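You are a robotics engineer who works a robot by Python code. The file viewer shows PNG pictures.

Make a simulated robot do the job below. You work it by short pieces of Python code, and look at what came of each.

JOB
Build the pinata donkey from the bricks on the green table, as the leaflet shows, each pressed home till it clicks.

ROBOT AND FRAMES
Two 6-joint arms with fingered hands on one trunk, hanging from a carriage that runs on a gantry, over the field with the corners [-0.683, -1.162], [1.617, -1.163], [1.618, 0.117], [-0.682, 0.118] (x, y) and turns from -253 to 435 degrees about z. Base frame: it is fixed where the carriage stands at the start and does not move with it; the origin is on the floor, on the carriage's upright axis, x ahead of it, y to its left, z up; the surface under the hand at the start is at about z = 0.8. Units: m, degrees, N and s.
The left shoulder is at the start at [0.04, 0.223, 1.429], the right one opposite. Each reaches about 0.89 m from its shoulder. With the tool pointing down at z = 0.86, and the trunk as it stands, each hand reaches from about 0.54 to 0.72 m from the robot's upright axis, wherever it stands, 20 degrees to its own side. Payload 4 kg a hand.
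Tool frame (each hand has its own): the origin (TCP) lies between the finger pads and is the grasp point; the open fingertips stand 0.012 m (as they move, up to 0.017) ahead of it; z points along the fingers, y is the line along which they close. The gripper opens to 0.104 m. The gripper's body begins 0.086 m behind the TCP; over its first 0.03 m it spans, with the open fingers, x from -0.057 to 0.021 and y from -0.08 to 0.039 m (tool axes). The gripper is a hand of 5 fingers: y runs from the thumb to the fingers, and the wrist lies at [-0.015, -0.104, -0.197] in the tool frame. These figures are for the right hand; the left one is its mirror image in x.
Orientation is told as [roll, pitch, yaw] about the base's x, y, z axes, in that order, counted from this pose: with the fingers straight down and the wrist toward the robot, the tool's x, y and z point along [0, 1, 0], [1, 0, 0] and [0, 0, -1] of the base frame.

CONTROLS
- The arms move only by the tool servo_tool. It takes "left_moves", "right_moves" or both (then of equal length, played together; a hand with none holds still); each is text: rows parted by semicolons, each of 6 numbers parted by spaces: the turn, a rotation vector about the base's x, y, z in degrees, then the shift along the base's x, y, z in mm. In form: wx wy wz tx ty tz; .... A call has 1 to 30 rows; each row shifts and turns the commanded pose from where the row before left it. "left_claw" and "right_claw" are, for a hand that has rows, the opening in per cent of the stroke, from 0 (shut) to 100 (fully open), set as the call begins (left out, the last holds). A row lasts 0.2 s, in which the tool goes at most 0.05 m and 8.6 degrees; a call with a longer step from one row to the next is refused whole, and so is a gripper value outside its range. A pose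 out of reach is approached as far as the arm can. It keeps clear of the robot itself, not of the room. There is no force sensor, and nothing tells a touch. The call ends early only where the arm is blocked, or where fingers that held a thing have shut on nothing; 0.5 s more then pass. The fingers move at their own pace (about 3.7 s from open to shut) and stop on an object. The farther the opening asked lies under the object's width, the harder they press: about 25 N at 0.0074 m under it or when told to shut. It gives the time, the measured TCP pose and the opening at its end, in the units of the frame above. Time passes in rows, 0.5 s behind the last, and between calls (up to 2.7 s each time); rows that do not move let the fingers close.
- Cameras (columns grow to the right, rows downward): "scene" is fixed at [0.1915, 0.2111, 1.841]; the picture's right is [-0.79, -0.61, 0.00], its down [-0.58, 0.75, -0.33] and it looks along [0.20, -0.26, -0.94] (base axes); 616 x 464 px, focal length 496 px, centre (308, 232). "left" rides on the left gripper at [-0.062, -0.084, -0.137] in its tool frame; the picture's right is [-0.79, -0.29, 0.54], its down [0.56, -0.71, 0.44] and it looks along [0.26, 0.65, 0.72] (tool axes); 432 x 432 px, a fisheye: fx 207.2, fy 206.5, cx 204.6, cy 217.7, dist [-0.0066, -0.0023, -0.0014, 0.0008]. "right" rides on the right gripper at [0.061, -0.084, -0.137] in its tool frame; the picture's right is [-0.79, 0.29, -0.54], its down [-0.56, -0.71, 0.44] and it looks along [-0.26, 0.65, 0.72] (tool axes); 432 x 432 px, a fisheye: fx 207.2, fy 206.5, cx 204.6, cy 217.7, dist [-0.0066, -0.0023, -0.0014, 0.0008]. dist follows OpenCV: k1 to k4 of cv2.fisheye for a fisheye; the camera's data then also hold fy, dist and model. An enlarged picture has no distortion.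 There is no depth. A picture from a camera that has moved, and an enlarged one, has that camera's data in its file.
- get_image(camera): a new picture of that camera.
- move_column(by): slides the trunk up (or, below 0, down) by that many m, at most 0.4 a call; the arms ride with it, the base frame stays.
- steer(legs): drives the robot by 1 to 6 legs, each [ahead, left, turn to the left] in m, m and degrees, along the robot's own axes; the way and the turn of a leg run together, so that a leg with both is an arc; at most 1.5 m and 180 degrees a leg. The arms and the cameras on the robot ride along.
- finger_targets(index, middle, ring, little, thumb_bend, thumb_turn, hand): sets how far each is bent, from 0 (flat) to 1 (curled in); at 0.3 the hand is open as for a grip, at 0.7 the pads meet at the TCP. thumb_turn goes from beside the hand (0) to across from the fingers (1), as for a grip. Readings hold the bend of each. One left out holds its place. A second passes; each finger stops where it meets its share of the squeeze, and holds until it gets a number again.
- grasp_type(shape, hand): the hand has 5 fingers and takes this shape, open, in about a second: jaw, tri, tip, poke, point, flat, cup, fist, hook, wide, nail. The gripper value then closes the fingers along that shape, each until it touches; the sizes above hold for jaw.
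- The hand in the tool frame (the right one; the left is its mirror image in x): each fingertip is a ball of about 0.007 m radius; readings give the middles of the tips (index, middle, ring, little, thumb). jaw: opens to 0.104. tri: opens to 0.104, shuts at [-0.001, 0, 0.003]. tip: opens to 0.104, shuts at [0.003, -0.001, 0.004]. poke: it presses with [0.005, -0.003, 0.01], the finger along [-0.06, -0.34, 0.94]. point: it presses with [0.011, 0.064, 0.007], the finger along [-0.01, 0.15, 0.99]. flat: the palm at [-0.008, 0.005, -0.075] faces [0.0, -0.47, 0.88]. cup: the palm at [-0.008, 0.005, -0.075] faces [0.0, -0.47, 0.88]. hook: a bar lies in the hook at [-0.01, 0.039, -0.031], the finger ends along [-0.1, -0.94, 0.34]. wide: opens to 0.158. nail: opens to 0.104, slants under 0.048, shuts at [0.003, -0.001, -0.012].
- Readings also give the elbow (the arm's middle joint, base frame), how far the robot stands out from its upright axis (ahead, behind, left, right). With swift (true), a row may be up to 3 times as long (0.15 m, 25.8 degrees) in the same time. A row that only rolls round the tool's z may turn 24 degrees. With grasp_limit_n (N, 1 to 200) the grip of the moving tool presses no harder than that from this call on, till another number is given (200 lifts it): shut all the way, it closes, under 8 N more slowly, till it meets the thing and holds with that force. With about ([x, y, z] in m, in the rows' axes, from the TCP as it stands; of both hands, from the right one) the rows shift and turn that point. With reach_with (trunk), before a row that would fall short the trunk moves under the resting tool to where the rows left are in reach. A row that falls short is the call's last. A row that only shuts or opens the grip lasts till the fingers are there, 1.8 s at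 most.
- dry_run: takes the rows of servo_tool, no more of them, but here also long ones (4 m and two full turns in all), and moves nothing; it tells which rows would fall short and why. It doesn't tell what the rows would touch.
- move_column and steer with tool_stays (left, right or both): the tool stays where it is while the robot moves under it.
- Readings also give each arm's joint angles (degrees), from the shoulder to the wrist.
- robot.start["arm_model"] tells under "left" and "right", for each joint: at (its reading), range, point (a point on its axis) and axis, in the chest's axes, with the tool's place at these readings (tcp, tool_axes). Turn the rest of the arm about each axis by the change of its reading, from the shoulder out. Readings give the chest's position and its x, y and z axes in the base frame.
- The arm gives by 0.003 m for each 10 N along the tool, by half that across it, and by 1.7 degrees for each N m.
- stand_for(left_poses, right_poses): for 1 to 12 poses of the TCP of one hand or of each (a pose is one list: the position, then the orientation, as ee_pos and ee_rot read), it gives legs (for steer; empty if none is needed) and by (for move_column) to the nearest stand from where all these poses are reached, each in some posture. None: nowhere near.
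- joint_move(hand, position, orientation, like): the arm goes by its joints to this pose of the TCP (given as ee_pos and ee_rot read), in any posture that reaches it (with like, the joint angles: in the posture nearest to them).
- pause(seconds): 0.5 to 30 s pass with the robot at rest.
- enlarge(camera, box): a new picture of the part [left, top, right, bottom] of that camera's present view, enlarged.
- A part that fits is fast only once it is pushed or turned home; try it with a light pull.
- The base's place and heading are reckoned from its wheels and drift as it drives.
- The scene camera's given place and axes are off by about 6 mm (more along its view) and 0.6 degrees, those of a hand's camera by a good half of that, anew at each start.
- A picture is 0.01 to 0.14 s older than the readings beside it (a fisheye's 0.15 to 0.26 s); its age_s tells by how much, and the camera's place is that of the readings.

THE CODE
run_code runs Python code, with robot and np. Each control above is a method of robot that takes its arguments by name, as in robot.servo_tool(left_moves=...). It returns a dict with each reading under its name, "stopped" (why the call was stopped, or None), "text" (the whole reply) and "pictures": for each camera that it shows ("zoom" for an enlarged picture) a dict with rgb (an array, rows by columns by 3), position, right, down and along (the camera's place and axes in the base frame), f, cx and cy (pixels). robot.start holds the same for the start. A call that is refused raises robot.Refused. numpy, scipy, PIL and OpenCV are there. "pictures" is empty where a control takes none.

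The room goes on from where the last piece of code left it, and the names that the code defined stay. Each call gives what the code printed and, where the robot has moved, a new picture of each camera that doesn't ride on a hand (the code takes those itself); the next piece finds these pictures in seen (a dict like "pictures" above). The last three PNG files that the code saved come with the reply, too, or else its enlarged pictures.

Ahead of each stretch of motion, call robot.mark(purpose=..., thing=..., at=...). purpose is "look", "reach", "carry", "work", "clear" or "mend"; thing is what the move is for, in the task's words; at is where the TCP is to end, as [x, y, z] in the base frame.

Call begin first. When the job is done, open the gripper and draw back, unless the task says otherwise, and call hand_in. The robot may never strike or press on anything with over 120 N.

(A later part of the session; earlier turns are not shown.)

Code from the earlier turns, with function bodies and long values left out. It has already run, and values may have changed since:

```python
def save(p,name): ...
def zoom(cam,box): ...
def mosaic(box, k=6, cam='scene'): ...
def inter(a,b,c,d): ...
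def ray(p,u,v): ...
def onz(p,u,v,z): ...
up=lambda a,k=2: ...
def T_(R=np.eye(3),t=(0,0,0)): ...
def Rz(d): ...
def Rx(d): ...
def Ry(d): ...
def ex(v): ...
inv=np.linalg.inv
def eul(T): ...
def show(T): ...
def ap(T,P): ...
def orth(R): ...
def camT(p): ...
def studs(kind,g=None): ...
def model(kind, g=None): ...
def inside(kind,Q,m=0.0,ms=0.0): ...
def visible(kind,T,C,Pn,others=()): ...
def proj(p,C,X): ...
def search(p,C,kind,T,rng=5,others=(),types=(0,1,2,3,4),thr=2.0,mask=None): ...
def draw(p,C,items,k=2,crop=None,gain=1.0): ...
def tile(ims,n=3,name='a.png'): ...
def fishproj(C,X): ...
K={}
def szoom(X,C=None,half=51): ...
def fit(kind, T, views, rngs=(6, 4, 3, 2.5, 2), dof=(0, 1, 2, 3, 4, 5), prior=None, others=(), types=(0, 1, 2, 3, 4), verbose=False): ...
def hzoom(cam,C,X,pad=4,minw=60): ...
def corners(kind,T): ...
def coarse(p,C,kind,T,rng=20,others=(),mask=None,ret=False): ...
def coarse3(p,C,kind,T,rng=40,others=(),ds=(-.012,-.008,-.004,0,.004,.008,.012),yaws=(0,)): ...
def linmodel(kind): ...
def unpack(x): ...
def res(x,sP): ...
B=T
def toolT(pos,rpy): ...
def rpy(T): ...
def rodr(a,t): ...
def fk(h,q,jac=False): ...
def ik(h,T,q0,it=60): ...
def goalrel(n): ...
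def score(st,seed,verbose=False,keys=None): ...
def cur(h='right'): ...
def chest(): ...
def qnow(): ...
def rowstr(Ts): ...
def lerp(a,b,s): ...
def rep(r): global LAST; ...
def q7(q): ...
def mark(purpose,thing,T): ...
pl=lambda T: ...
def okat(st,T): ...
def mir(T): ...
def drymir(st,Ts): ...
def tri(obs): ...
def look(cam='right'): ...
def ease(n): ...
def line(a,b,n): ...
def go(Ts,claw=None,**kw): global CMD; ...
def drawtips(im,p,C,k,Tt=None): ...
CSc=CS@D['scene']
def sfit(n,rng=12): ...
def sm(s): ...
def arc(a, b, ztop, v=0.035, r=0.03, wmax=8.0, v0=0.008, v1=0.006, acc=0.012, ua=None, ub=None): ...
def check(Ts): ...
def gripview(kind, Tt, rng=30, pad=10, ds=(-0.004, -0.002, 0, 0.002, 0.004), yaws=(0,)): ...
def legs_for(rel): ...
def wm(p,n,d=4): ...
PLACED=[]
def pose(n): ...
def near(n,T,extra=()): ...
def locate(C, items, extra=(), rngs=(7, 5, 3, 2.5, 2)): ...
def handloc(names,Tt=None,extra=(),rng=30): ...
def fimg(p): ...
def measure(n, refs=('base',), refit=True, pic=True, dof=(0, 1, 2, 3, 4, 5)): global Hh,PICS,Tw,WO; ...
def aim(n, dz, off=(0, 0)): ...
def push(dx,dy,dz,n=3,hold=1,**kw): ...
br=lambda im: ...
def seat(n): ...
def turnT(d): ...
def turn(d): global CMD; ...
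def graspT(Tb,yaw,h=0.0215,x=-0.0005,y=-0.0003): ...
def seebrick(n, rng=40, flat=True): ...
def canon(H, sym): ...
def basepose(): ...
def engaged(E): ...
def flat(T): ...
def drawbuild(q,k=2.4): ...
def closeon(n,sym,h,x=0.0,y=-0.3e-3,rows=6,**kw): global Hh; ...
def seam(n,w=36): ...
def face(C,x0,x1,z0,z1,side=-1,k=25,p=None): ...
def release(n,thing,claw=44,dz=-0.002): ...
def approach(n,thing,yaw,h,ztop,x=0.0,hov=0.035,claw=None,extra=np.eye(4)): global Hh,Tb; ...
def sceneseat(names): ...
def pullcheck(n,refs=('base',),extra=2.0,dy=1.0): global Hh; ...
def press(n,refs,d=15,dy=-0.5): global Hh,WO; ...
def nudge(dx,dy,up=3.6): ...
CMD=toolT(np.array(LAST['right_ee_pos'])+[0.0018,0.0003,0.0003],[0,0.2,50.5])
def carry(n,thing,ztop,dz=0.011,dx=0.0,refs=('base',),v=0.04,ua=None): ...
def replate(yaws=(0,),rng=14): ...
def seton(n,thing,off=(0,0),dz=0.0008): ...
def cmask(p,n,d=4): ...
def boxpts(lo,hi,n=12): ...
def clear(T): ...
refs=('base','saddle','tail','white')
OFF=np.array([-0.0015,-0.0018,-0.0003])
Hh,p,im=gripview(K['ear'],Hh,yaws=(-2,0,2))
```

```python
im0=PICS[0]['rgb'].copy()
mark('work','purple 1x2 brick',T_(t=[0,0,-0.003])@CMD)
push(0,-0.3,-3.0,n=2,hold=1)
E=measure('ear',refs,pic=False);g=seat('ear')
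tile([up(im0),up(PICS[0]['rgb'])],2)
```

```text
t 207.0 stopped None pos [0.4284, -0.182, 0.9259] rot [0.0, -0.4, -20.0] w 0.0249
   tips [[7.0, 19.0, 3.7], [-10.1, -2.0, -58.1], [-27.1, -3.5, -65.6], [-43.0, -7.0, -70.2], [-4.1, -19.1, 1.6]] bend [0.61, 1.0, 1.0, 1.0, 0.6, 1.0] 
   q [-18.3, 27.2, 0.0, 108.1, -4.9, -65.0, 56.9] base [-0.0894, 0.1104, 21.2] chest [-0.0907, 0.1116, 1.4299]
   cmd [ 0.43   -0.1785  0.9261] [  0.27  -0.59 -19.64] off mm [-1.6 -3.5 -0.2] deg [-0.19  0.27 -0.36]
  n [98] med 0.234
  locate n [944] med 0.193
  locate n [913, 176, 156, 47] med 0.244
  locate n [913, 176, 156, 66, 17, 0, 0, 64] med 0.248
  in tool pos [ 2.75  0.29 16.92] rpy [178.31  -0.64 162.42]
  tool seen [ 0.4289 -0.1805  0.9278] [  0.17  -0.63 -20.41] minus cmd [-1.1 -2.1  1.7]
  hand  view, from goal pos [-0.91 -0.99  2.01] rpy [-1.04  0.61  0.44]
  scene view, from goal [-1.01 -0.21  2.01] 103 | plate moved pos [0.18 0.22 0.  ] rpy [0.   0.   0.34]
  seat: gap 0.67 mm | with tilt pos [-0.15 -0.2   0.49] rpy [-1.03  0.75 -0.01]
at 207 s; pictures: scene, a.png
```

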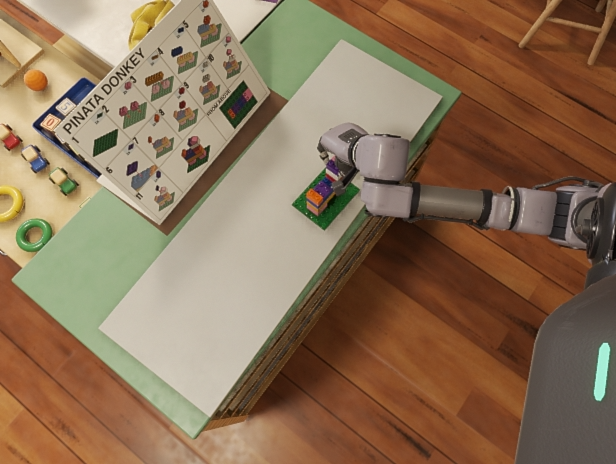

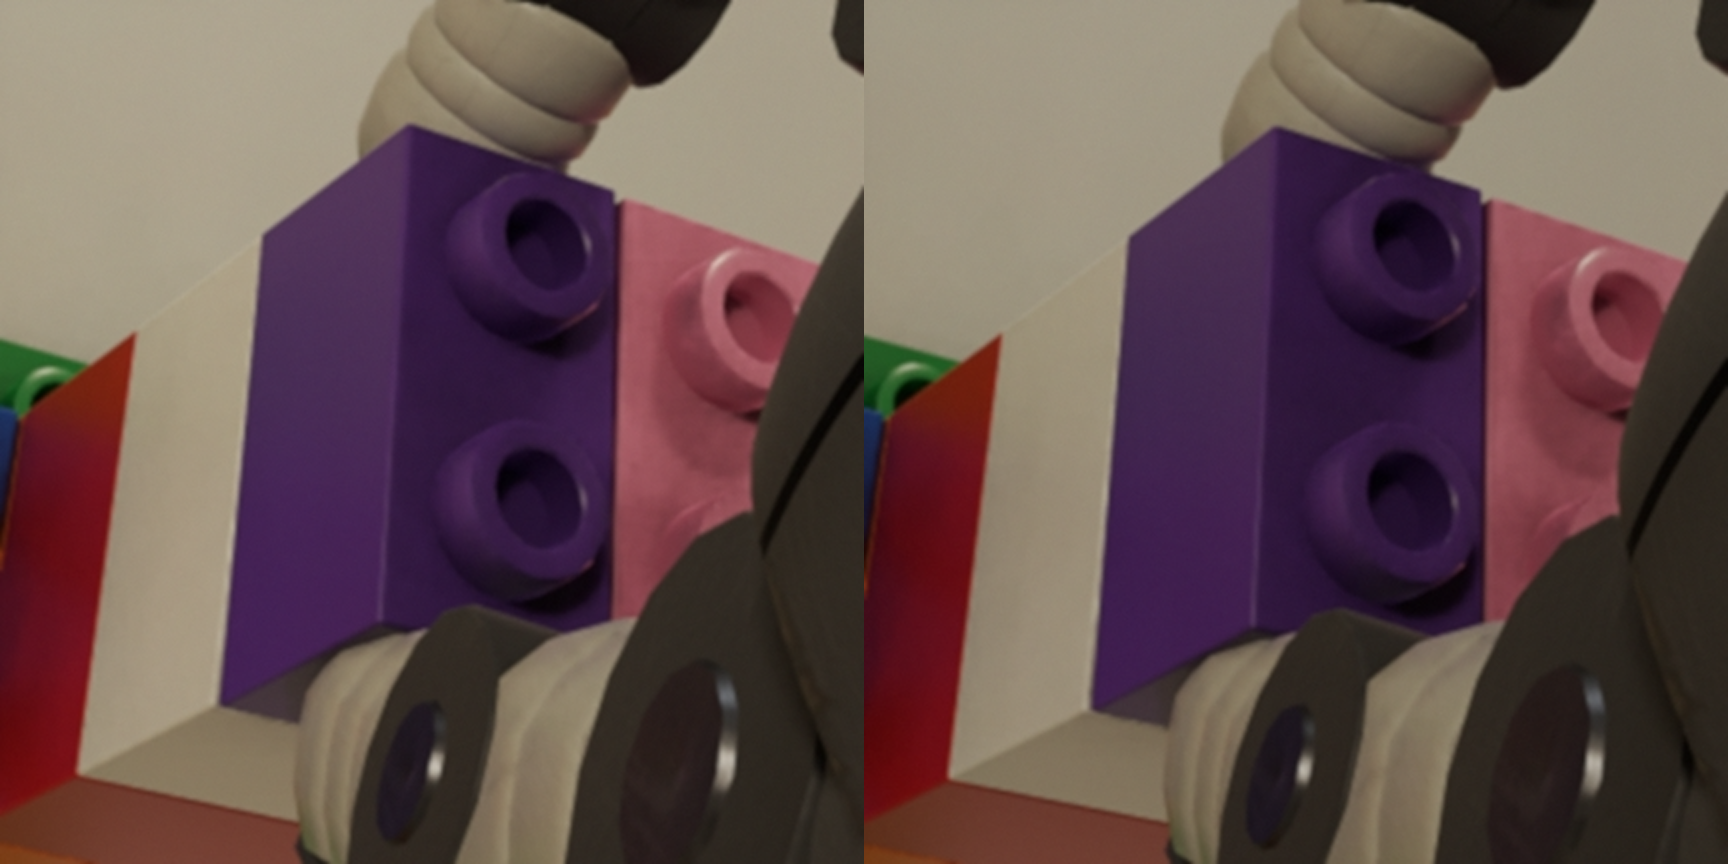

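```python
E=measure('ear',refs,pic=False);g=seat('ear')
a=robot.enlarge(camera='right',box=[160,225,232,297])['pictures']['zoom']
print(a['rgb'].shape)
q=szoom((B['base']@goalrel('ear'))[:3,3],CSc)
import cv2
A=cv2.resize(a['rgb'],None,fx=4,fy=4,interpolation=cv2.INTER_CUBIC)
from PIL import Image
Image.fromarray(np.clip((A/255.)**0.7*255,0,255).astype(np.uint8)).save('b.png')
```

```text
n [107] med 0.26
  locate n [946] med 0.203
  locate n [908, 177, 156, 48] med 0.251
  locate n [908, 177, 156, 66, 17, 0, 0, 65] med 0.257
  in tool pos [ 2.72  0.35 17.01] rpy [178.27  -0.64 162.48]
  tool seen [ 0.4289 -0.1806  0.9278] [  0.17  -0.63 -20.41] minus cmd [-1.1 -2.1  1.7]
  hand  view, from goal pos [-0.86 -0.94  1.91] rpy [-1.09  0.61  0.38]
  scene view, from goal [-0.98 -0.19  1.91] 103 | plate moved pos [0.18 0.22 0.  ] rpy [0.   0.   0.34]
  seat: gap 0.66 mm | with tilt pos [-0.11 -0.19  0.44] rpy [-0.96  0.57 -0.  ]
(432, 432, 3)
at 207 s; pictures: b.png
```

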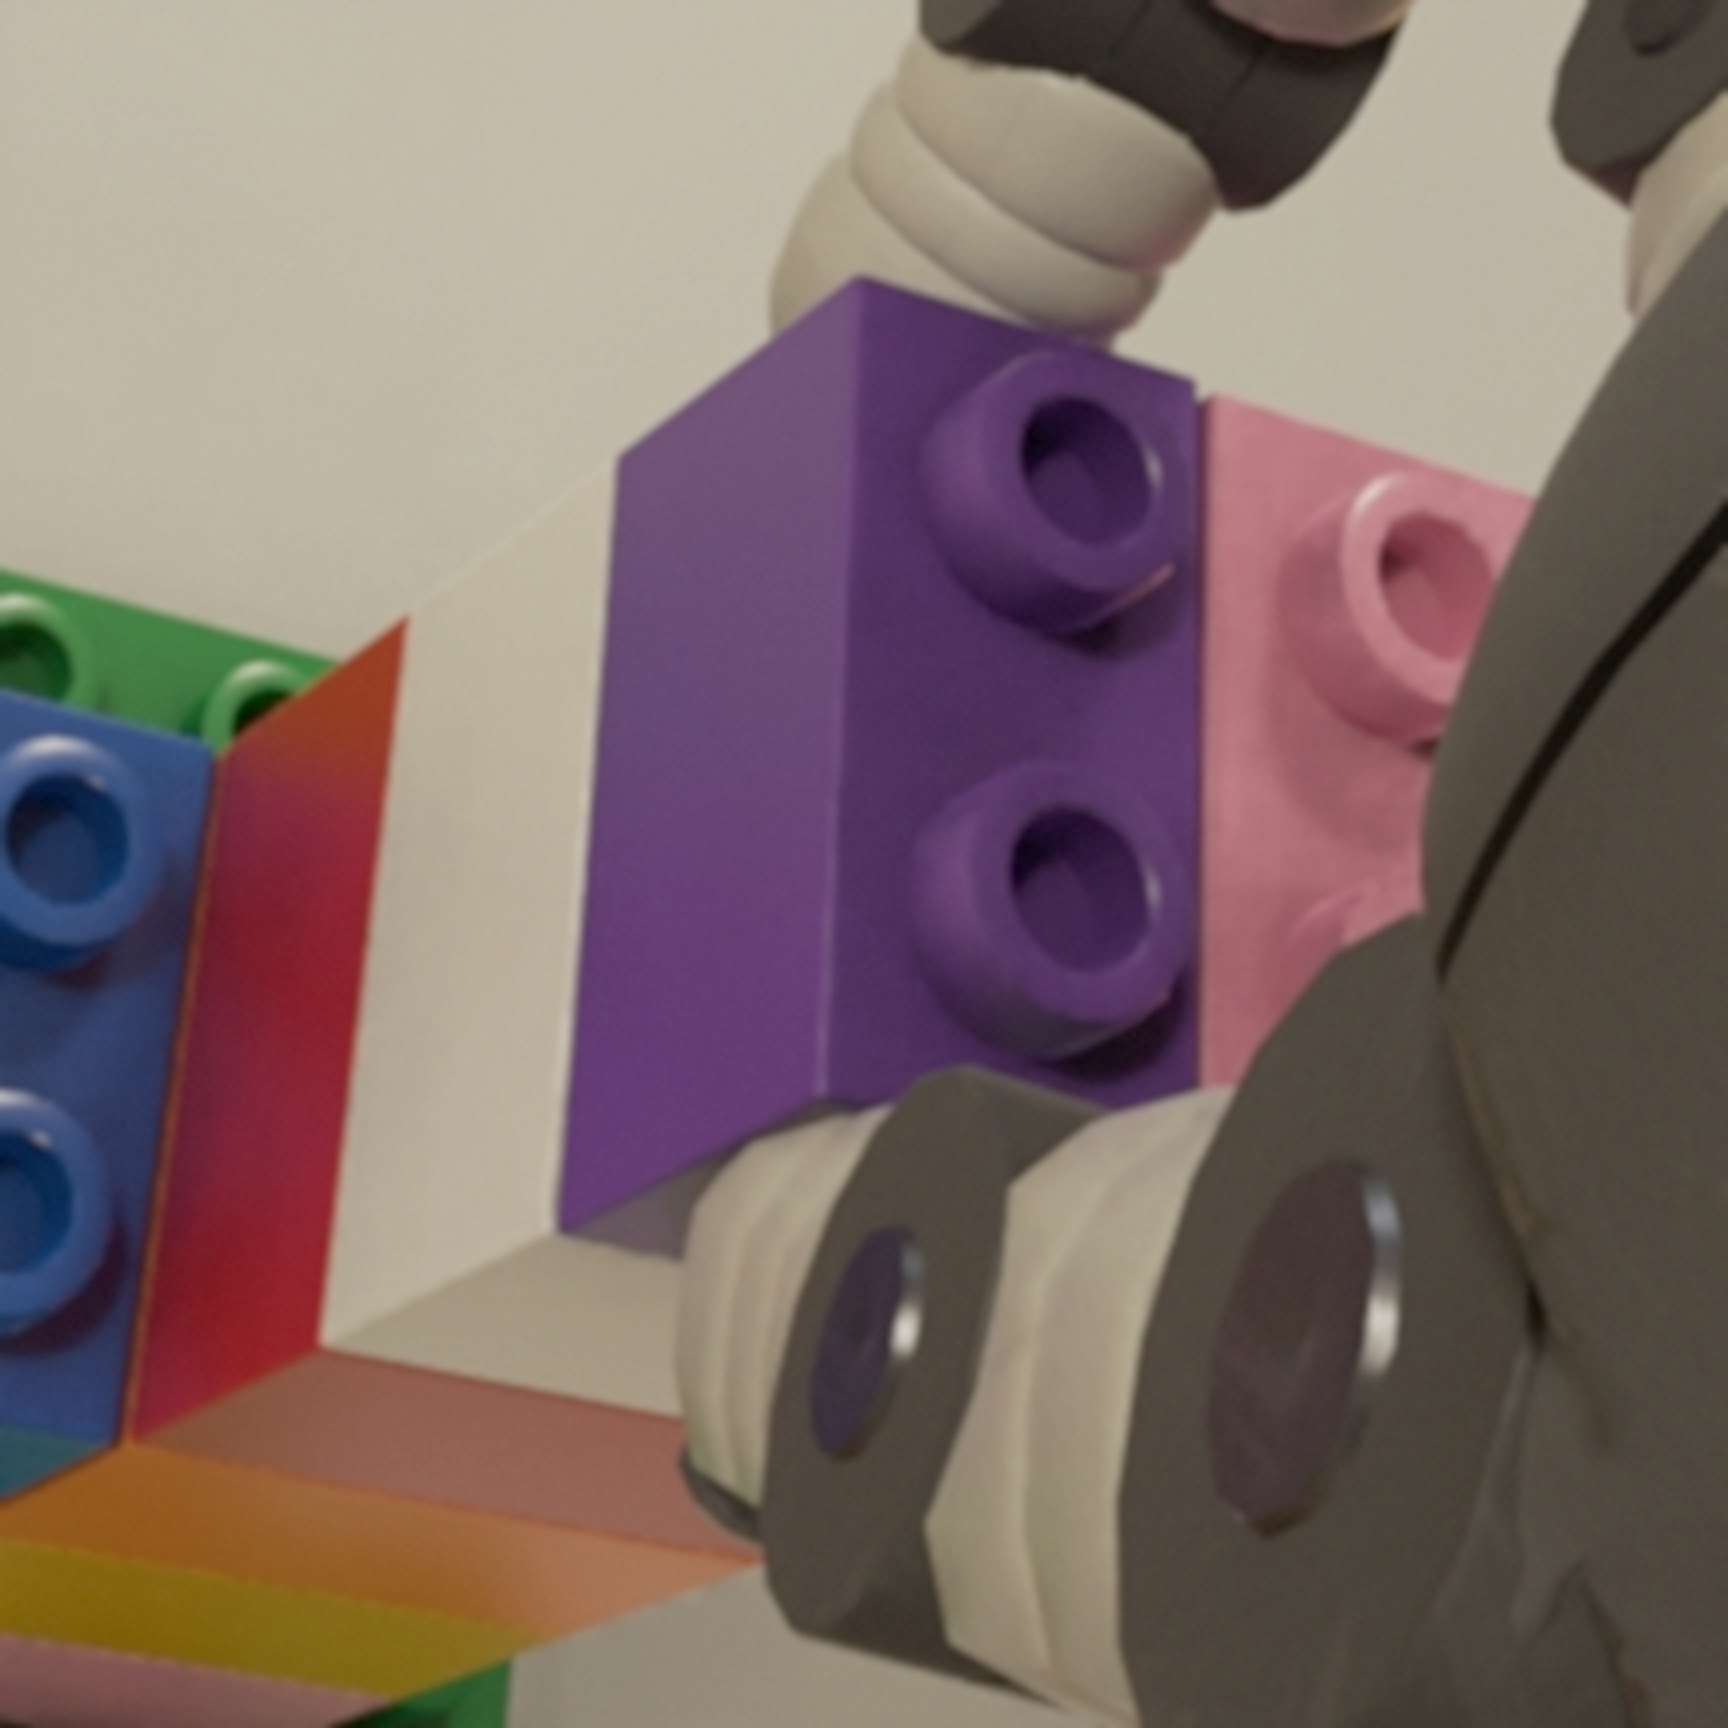

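```python
mark('clear','purple 1x2 brick',CMD)
go([CMD],claw=55)
if 'ear' not in PLACED: PLACED.append('ear')
q=replate(yaws=(-1.5,0,1.5))
PLACED.remove('ear')
try:
    Hh,p,im=gripview(K['ear'],Hh,yaws=(-2,0,2))
    E=measure('ear',refs);g=seat('ear')
finally: PLACED.append('ear')
```

```text
t 208.6 stopped None pos [0.4286, -0.1809, 0.9257] rot [0.0, -0.2, -19.8] w 0.0579
   tips [[8.9, 35.1, 4.3], [-10.1, -4.7, -47.1], [-26.4, -7.3, -55.9], [-42.0, -10.1, -61.2], [-0.3, -37.2, 1.6]] bend [0.48, 0.93, 0.95, 0.96, 0.49, 1.0] 
   q [-18.2, 27.0, 0.0, 107.9, -4.8, -64.9, 56.8] base [-0.0894, 0.1105, 21.2] chest [-0.0908, 0.1119, 1.4298]
   cmd [ 0.43   -0.1785  0.9261] [  0.27  -0.59 -19.64] off mm [-1.4 -2.4 -0.4] deg [-0.12  0.46 -0.16]
  n [1089] med 0.208
plate moved pos [0.16 0.24 0.  ] rpy [0.   0.   0.34] now pos [ 432.85 -155.27  806.42] rpy [  0.     0.   -92.92]
  n [135] med 0.316
in tool: pos [ 1.92  1.19 15.4 ] axis tilt [0.11 1.54] yaw 17.21
  n [115] med 0.236
  locate n [912] med 0.198
  locate n [881, 175, 157, 61] med 0.25
  locate n [882, 175, 158, 78, 15, 0, 0, 73] med 0.282
  in tool pos [ 1.87  1.35 15.65] rpy [178.27  -0.51 162.88]
  tool seen [ 0.4289 -0.1797  0.926 ] [  0.2   -0.48 -20.01] minus cmd [-1.1 -1.2 -0.1]
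  hand  view, from goal pos [-0.82 -0.75  1.47] rpy [-1.21  0.56  0.03]
  scene view, from goal [-0.75 -0.12  1.47] 95 | plate moved pos [ 0.   -0.02  0.  ] rpy [ 0.    0.   -0.01]
  seat: gap 0.42 mm | with tilt pos [-0.16 -0.23  0.13] rpy [-1.14  0.81 -0.01]
at 209 s; pictures: scene, a.png
```

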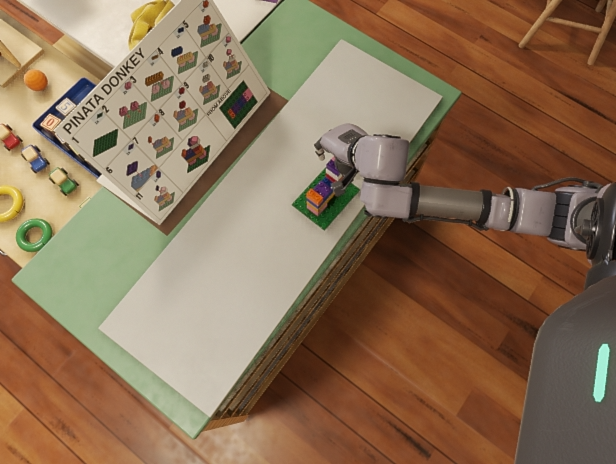

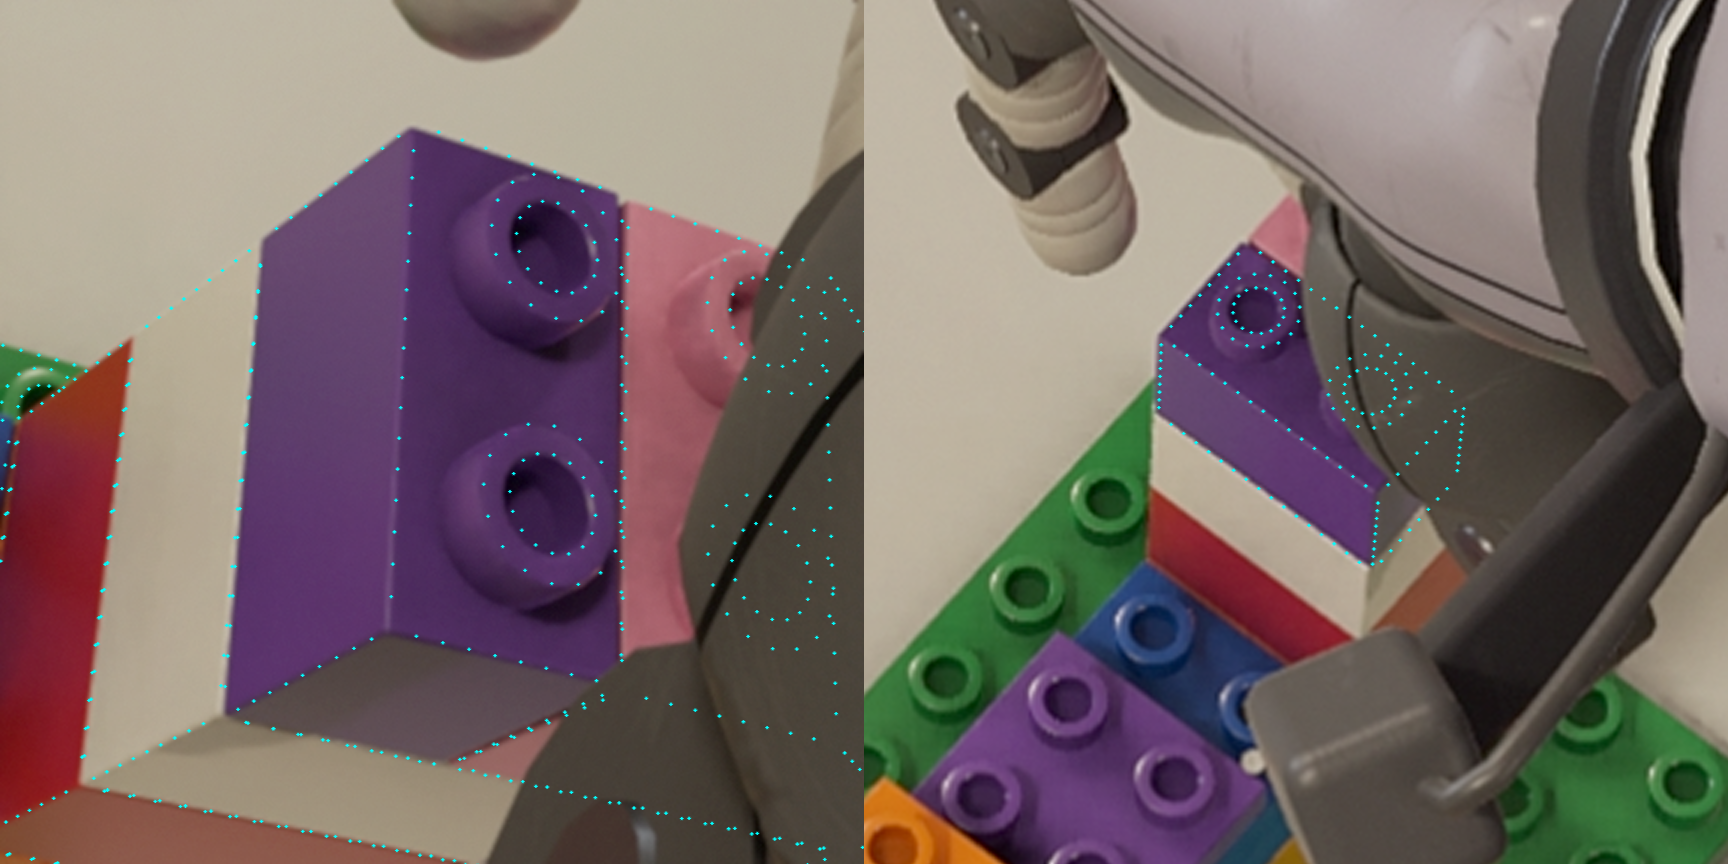

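```python
ims=[robot.enlarge(camera='right',box=[160,225,232,297])['pictures']['zoom']['rgb'].astype(float) for _ in range(3)]
A=cv2.resize(np.mean(ims,0),None,fx=4,fy=4,interpolation=cv2.INTER_CUBIC)
Image.fromarray(np.clip((np.clip(A,0,255)/255.)**0.7*255,0,255).astype(np.uint8)).save('b.png')
```

```text
at 209 s; pictures: b.png
```

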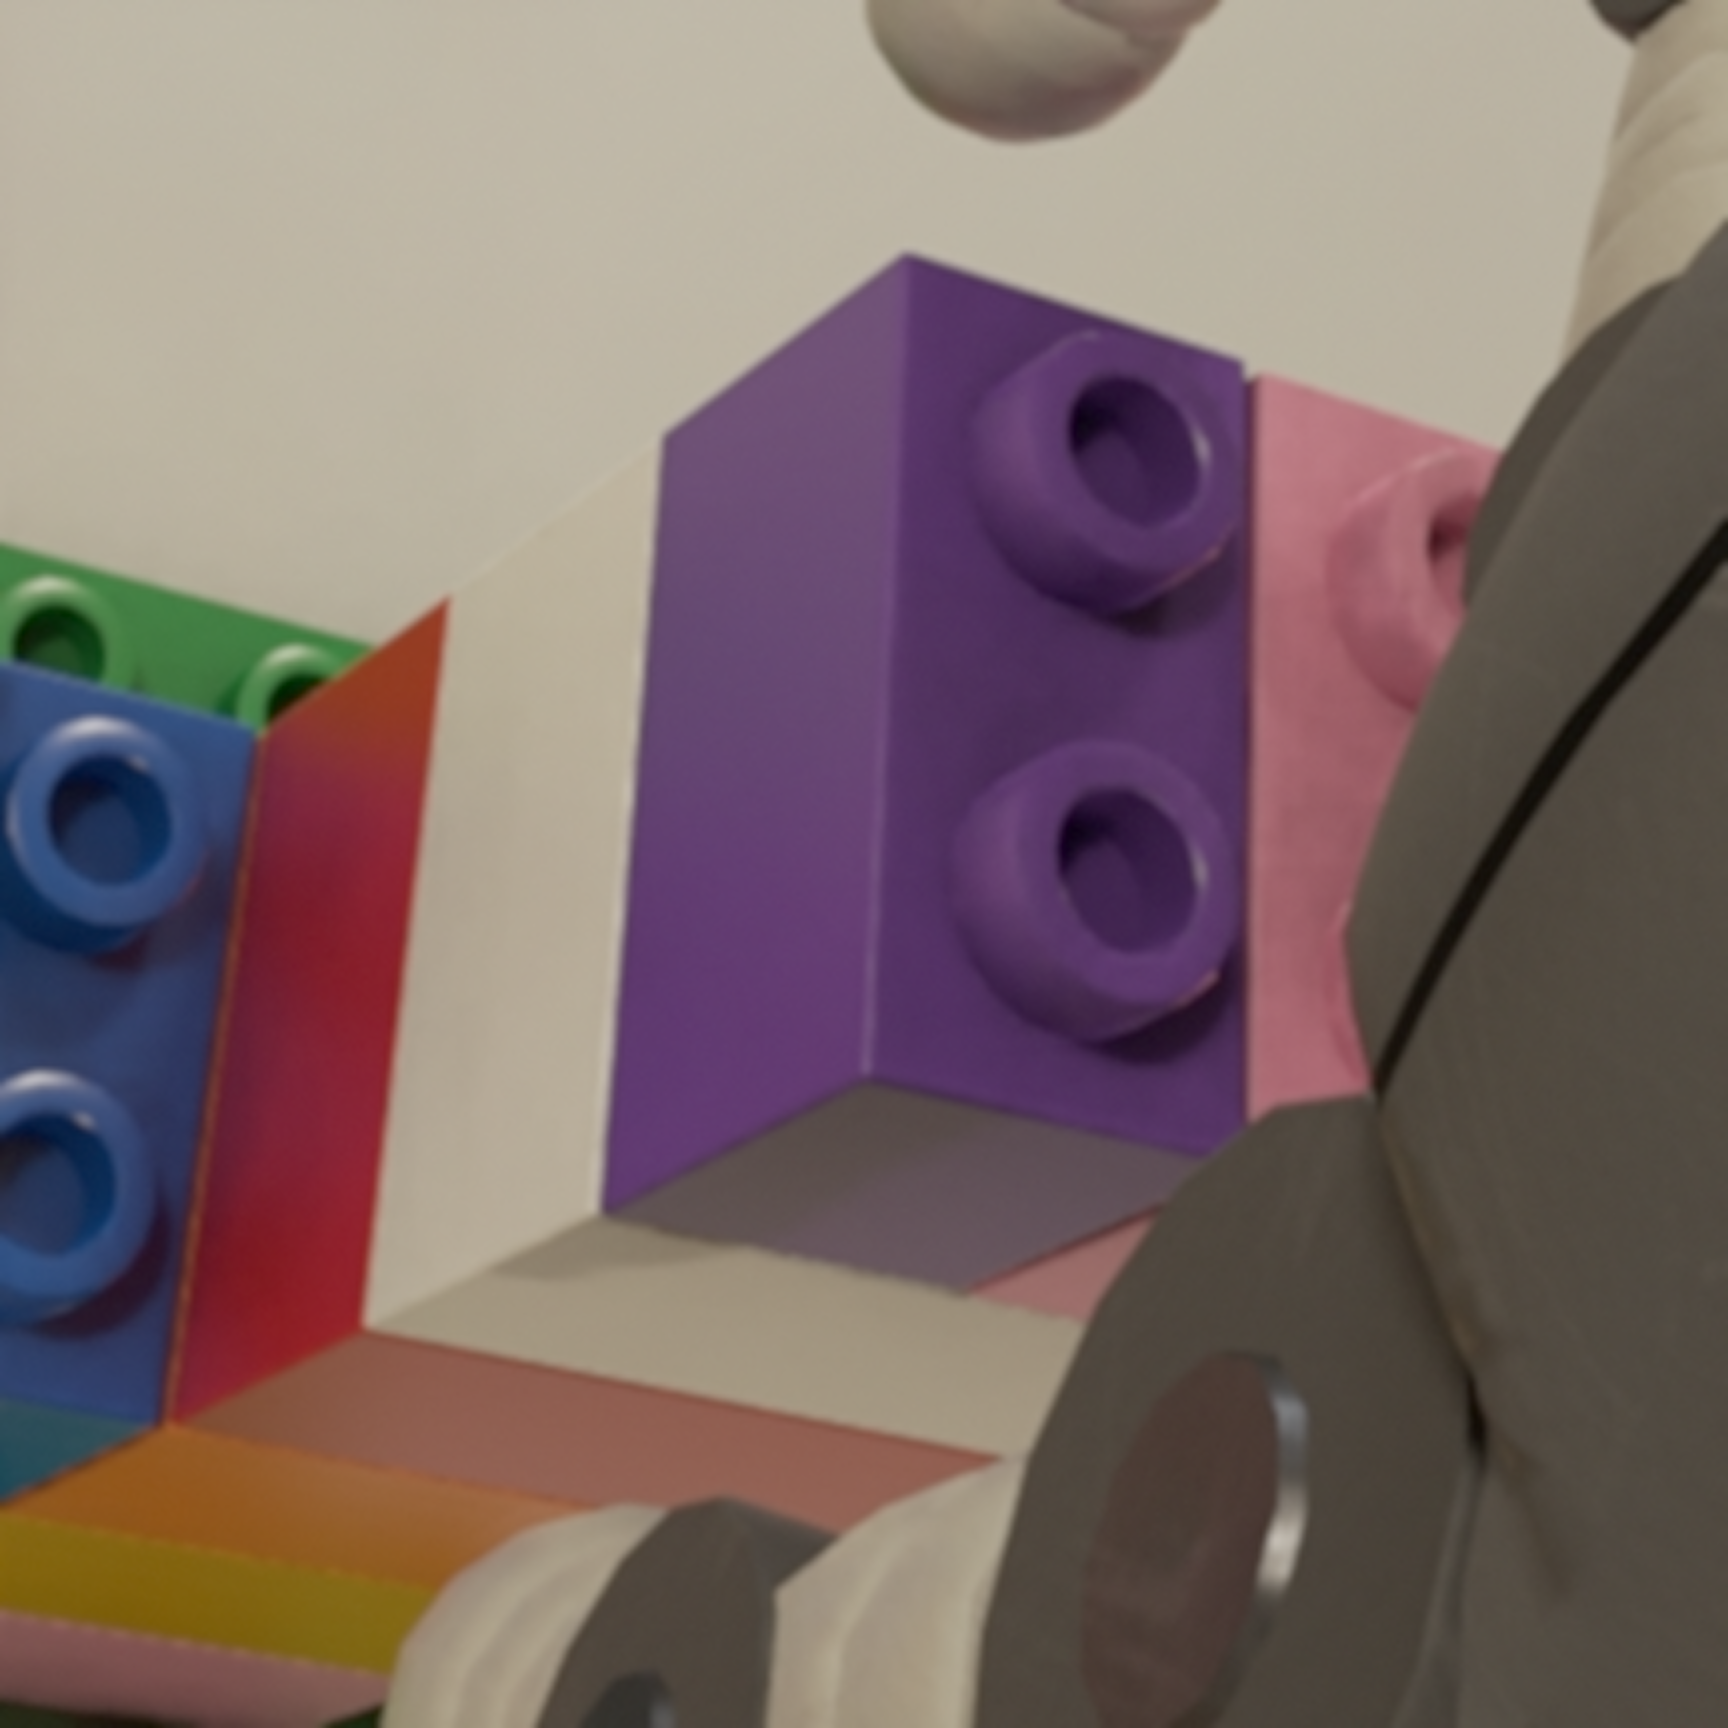

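```python
import glob,os
fs=sorted(glob.glob('**/*_zoom.png',recursive=True),key=os.path.getmtime)[-30:]
print(os.getcwd(),fs)
if fs:
    th=[cv2.resize(np.array(Image.open(f).convert('RGB')),(300,300)) for f in fs]
    for t,f in zip(th,fs): cv2.putText(t,os.path.basename(f),(5,20),0,0.6,(255,0,0),2)
    while len(th)%6: th.append(th[0]*0)
    Image.fromarray(np.vstack([np.hstack(th[i:i+6]) for i in range(0,len(th),6)])).save('b.png')
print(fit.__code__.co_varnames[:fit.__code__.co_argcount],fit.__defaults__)
print(PICS[0].keys())
```

```text
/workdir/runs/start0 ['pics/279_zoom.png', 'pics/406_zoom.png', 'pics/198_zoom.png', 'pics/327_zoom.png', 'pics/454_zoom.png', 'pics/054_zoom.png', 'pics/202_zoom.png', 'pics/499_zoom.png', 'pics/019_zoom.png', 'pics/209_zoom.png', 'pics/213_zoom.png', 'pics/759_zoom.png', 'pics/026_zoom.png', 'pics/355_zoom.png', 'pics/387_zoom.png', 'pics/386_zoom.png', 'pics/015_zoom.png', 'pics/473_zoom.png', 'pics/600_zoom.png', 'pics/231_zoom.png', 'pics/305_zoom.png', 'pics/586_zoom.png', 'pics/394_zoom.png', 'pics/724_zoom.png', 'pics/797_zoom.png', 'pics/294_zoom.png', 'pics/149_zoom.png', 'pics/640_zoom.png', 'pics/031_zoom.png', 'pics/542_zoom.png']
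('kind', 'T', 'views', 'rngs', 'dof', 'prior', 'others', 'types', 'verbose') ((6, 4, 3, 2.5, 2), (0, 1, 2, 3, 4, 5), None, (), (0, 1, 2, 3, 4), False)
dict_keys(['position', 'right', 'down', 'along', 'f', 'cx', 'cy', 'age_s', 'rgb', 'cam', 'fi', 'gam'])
at 209 s; pictures: b.png
```

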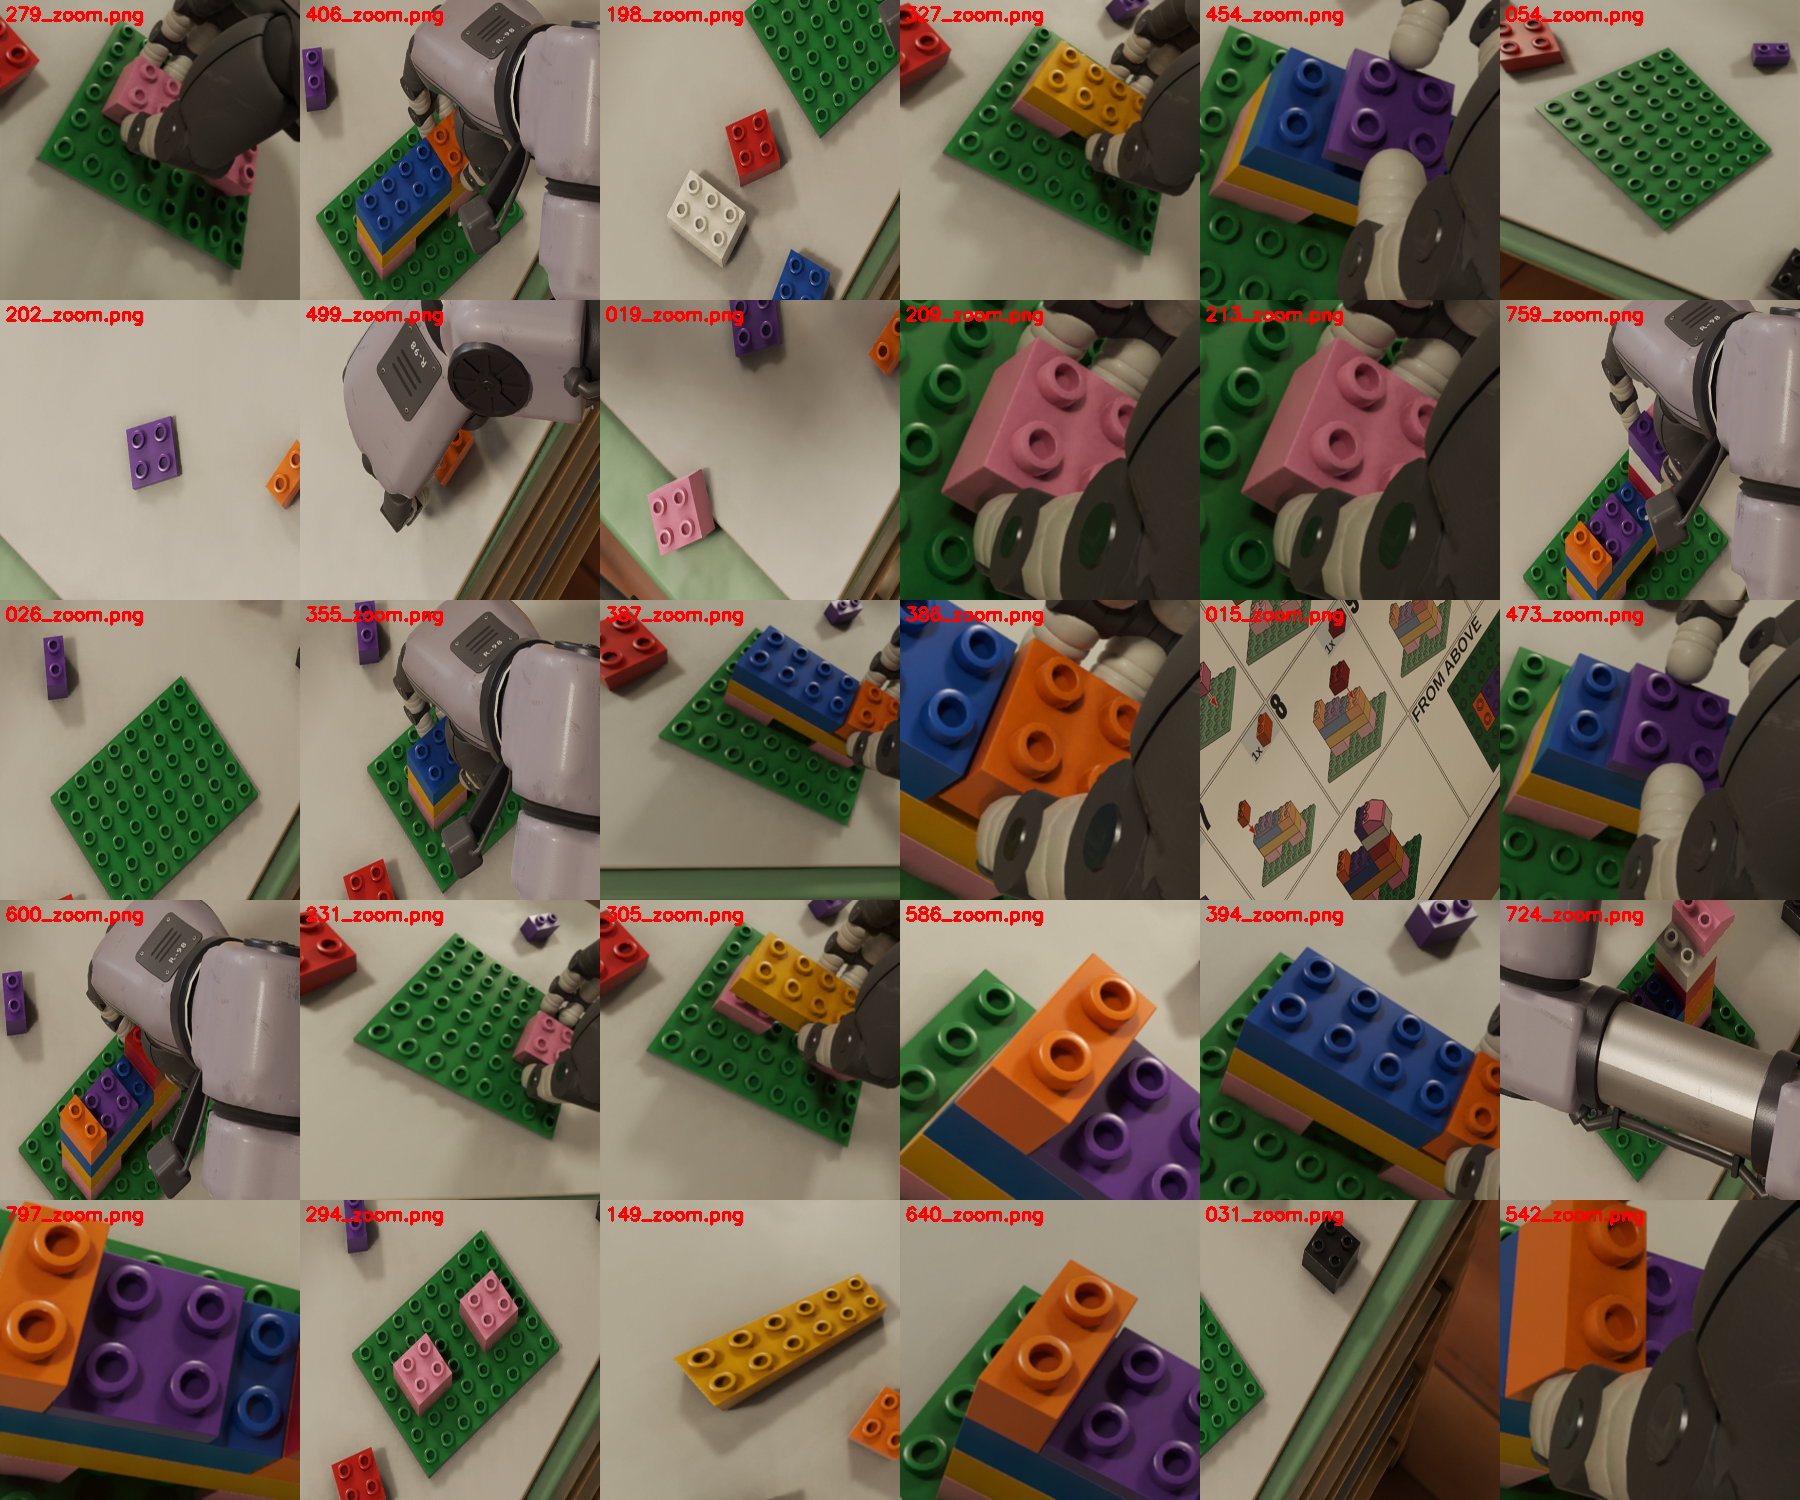

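```python
fs=[f for f in sorted(glob.glob('pics/*_zoom.png')) if int(os.path.basename(f)[:3])>=755]
print(len(fs))
th=[cv2.resize(np.array(Image.open(f).convert('RGB')),(190,190)) for f in fs]
for t,f in zip(th,fs): cv2.putText(t,os.path.basename(f)[:3],(5,20),0,0.6,(255,0,0),2)
while len(th)%10: th.append(th[0]*0)
Image.fromarray(np.vstack([np.hstack(th[i:i+10]) for i in range(0,len(th),10)])).save('b.png')
```

```text
56
at 209 s; pictures: b.png
```

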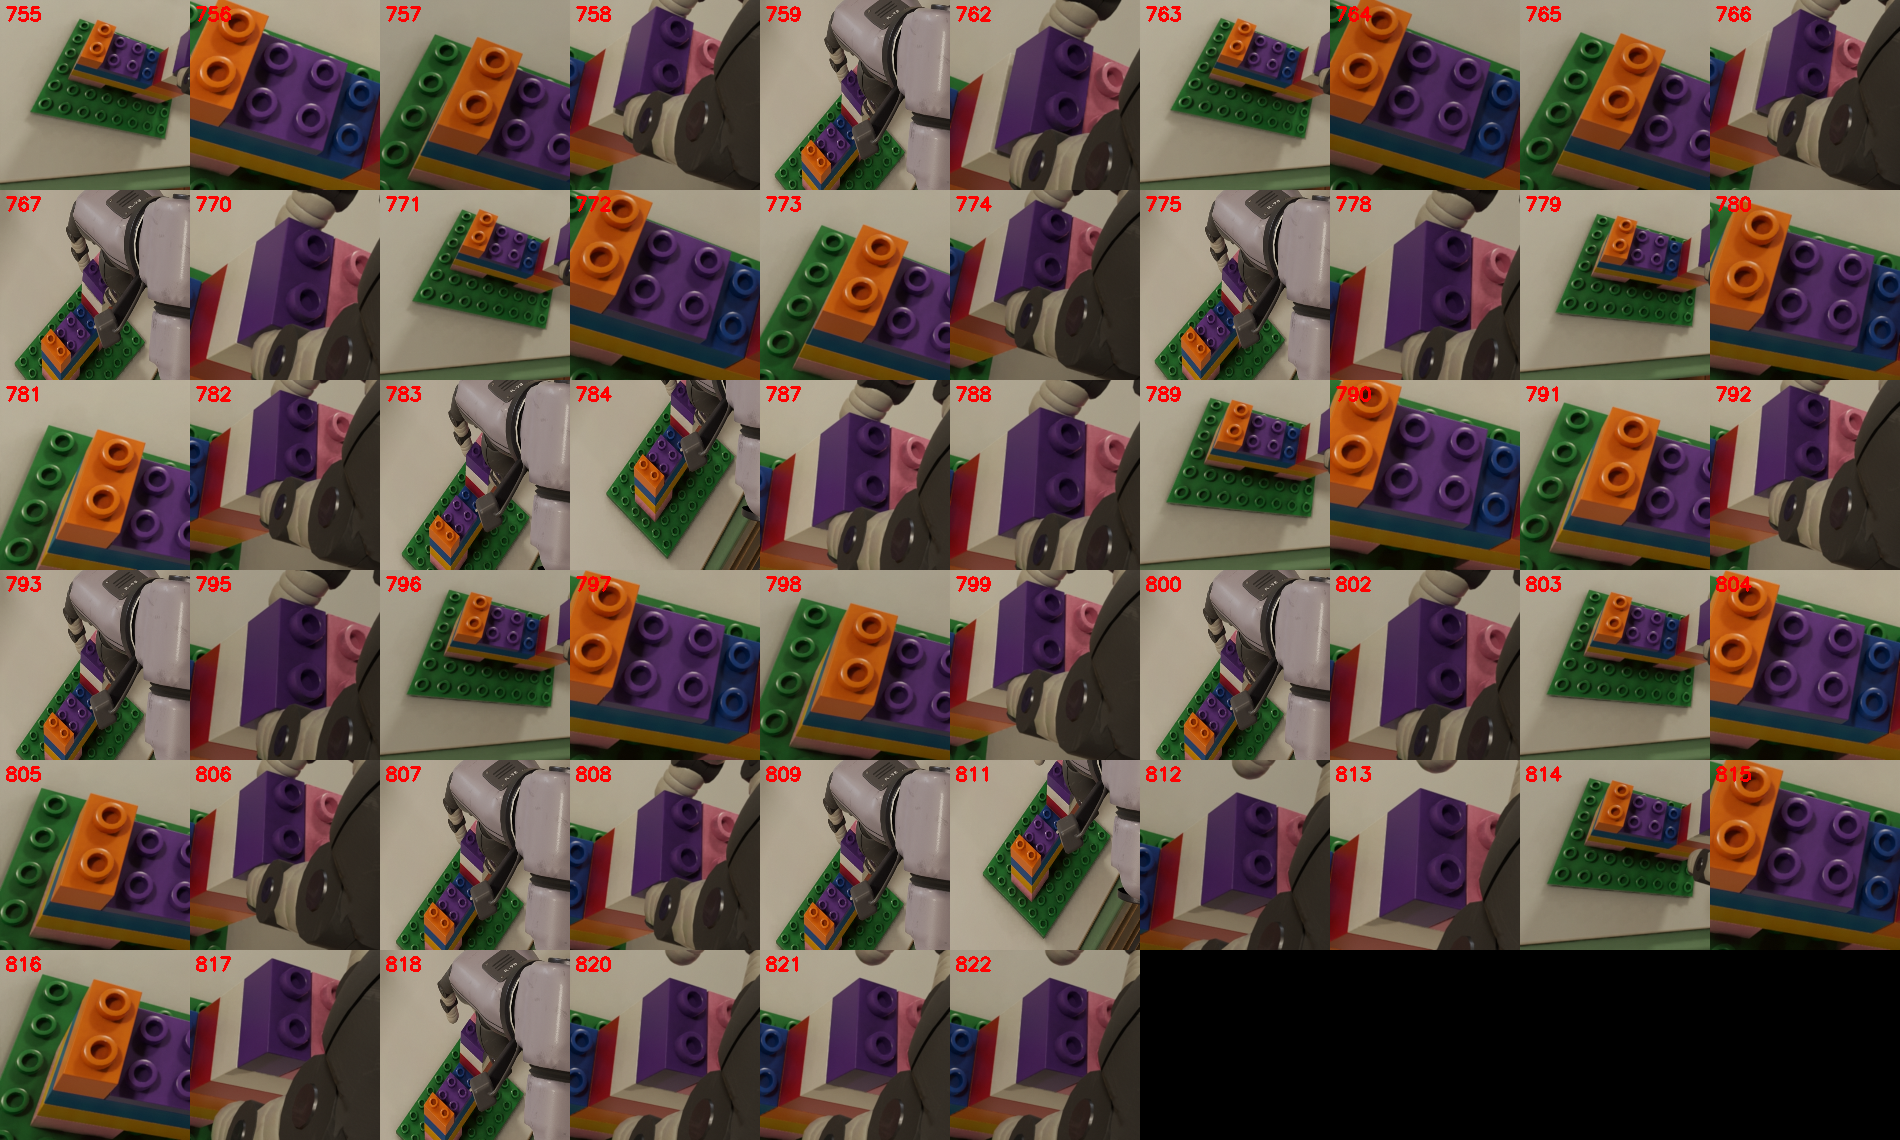

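```python
def crop(n,c,s=40,k=8):
    im=np.array(Image.open('pics/%d_zoom.png'%n).convert('RGB'));x,y=c
    a=cv2.resize(im[y-s:y+s,x-s:x+s],None,fx=k,fy=k,interpolation=cv2.INTER_CUBIC)
    return np.clip((a/255.)**0.7*255,0,255).astype(np.uint8)
r1=np.hstack([crop(770,(328,108)),crop(788,(308,98)),crop(813,(310,99))])
r2=np.hstack([crop(770,(108,347)),crop(788,(111,352)),crop(813,(112,357))])
r3=np.hstack([crop(770,(151,118)),crop(788,(131,118)),crop(813,(131,120))])
Image.fromarray(np.vstack([r1,r2,r3])).save('b.png')
```

```text
at 209 s; pictures: b.png
```

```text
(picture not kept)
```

```python
p0=CMD[:3,3].copy()
pts=[[0,0,0.012],[0,0,0.035],[-0.004,-0.008,0.062],[-0.014,-0.028,0.086],[-0.028,-0.055,0.104],[-0.04,-0.08,0.115],[-0.047,-0.095,0.12],[-0.05,-0.10,0.121]]
Ts=[T_(t=p)@CMD for p in pts]
if check(Ts):
    mark('clear','pinata donkey',Ts[-1]);go(Ts,claw=100)
    q=replate(yaws=(-1.5,0,1.5))
    q2=sceneseat(['pinkR','pinkL','yellow','blue','orange','saddle','tail','red','white','slope','ear'])
    tile([up(br(q2['rgb'])) if False else cv2.resize(q2['rgb'],None,fx=3,fy=3,interpolation=cv2.INTER_CUBIC)],1)
    Image.fromarray(cv2.resize(q2['rgb'],None,fx=3,fy=3,interpolation=cv2.INTER_CUBIC)).save('a.png')
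    Image.fromarray(up(look()['rgb'])).save('b.png')
```

```text
8 rows: right hand would fall short: row 5, 6, 7, 8 (row 5: the arm can't take that pose from this posture; short by 0.023 m and 0.0 degrees; the last pose is in reach with the trunk moved by 0.1 m; with reach_with the robot looks for a place from which the rows are i | sv min 0.001 j2 min 28 err 0.1420
at 209 s; pictures: scene
```

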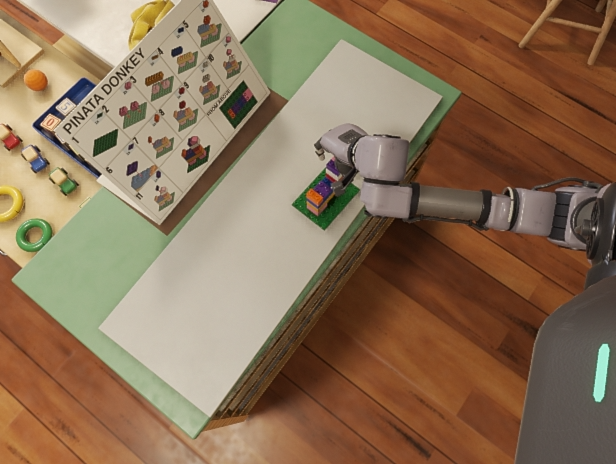

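```python
def retreat(end,yaw,pitch):
    u=[0,0,0.08,0.28,0.55,0.8,0.95,1.0];z=[0.1,0.29,0.51,0.71,0.86,0.95,0.99,1.0];Ts=[]
    for a,b in zip(u,z):
        T=CMD.copy();T[:3,:3]=Rz(yaw*a)@Ry(pitch*a)@CMD[:3,:3];T[:3,3]+=[end[0]*a,end[1]*a,end[2]*b];Ts.append(T)
    return Ts
for e,y,p in [([-0.02,-0.08,0.12],10,-20),([0,-0.09,0.12],10,-15),([0.02,-0.10,0.11],0,0),([0,-0.08,0.11],15,0)]:
    print(e,y,p,check(retreat(e,y,p)))
```

```text
8 rows: right hand would fall short: row 5, 6, 7, 8 (row 5: the arm can't take that pose from this posture; short by 0.013 m and 3.0 degrees; the last pose is in reach with the trunk moved by 0.1 m; with reach_with the robot looks for a place from which the rows are i | sv min 0.001 j2 min 28 err 0.1051
[-0.02, -0.08, 0.12] 10 -20 False
8 rows: right hand would fall short: row 5, 6, 7, 8 (row 5: the arm can't take that pose from this posture; short by 0.015 m and 2.0 degrees; the last pose is in reach with the trunk moved by 0.1 m; with reach_with the robot looks for a place from which the rows are i | sv min 0.001 j2 min 28 err 0.0970
[0, -0.09, 0.12] 10 -15 False
8 rows: right hand would fall short: row 6, 7, 8 (row 6: the arm can't take that pose from this posture; short by 0.027 m and 0.0 degrees; the last pose is in reach with the trunk moved by 0.05 m; with reach_with the robot looks for a place from which the rows are in  | sv min 0.010 j2 min 28 err 0.0707
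[0.02, -0.1, 0.11] 0 0 False
8 rows: right hand would fall short: row 5, 6, 7, 8 (row 5: the arm can't take that pose from this posture; short by 0.008 m and 1.0 degrees; the last pose is in reach with the trunk moved by 0.1 m; with reach_with the robot looks for a place from which the rows are i | sv min 0.001 j2 min 28 err 0.0935
[0, -0.08, 0.11] 15 0 False
at 209 s; pictures: scene
```

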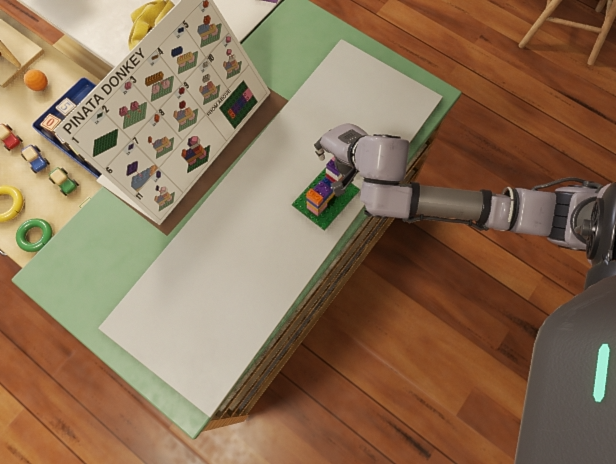

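```python
for e,y,p in [([-0.03,-0.08,0.11],-20,0),([-0.04,-0.09,0.11],-25,0),([0,-0.09,0.11],-20,0),([-0.05,-0.07,0.10],-20,10),([-0.04,0,0.11],0,0),([0,0,0.11],0,0)]:
    print(e,y,p,check(retreat(e,y,p)))
```

```text
8 rows: right hand would fall short: row 6, 7 (row 6: the arm can't take that pose from this posture; short by 0.008 m and 2.0 degrees; the last pose is in reach with the trunk moved by 0.05 m; with reach_with the robot looks for a place from which the rows are in rea | sv min 0.000 j2 min 28 err 0.0328
[-0.03, -0.08, 0.11] -20 0 False
8 rows: right hand would fall short: row 6, 7, 8 (row 6: the arm can't take that pose from this posture; short by 0.012 m and 3.0 degrees; the last pose is in reach with the trunk moved by 0.05 m; with reach_with the robot looks for a place from which the rows are in  | sv min 0.010 j2 min 28 err 0.0405
[-0.04, -0.09, 0.11] -25 0 False
8 rows: right hand would fall short: row 7, 8 (row 7: the arm can't take that pose from this posture; short by 0.012 m and 2.0 degrees; the last pose is in reach with the trunk moved by 0.05 m; with reach_with the robot looks for a place from which the rows are in rea | sv min 0.010 j2 min 28 err 0.0186
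[0, -0.09, 0.11] -20 0 False
8 rows: right hand would fall short: row 6, 7, 8 (row 6: the arm can't take that pose from this posture; short by 0.005 m and 1.0 degrees; the last pose is in reach with the trunk moved by 0.05 m; with reach_with the robot looks for a place from which the rows are in  | sv min 0.006 j2 min 28 err 0.0374
[-0.05, -0.07, 0.1] -20 10 False
8 rows: every row is in reach | sv min 0.027 j2 min 28 err 0.0000
[-0.04, 0, 0.11] 0 0 True
8 rows: every row is in reach | sv min 0.042 j2 min 28 err 0.0000
[0, 0, 0.11] 0 0 True
at 209 s; pictures: scene
```

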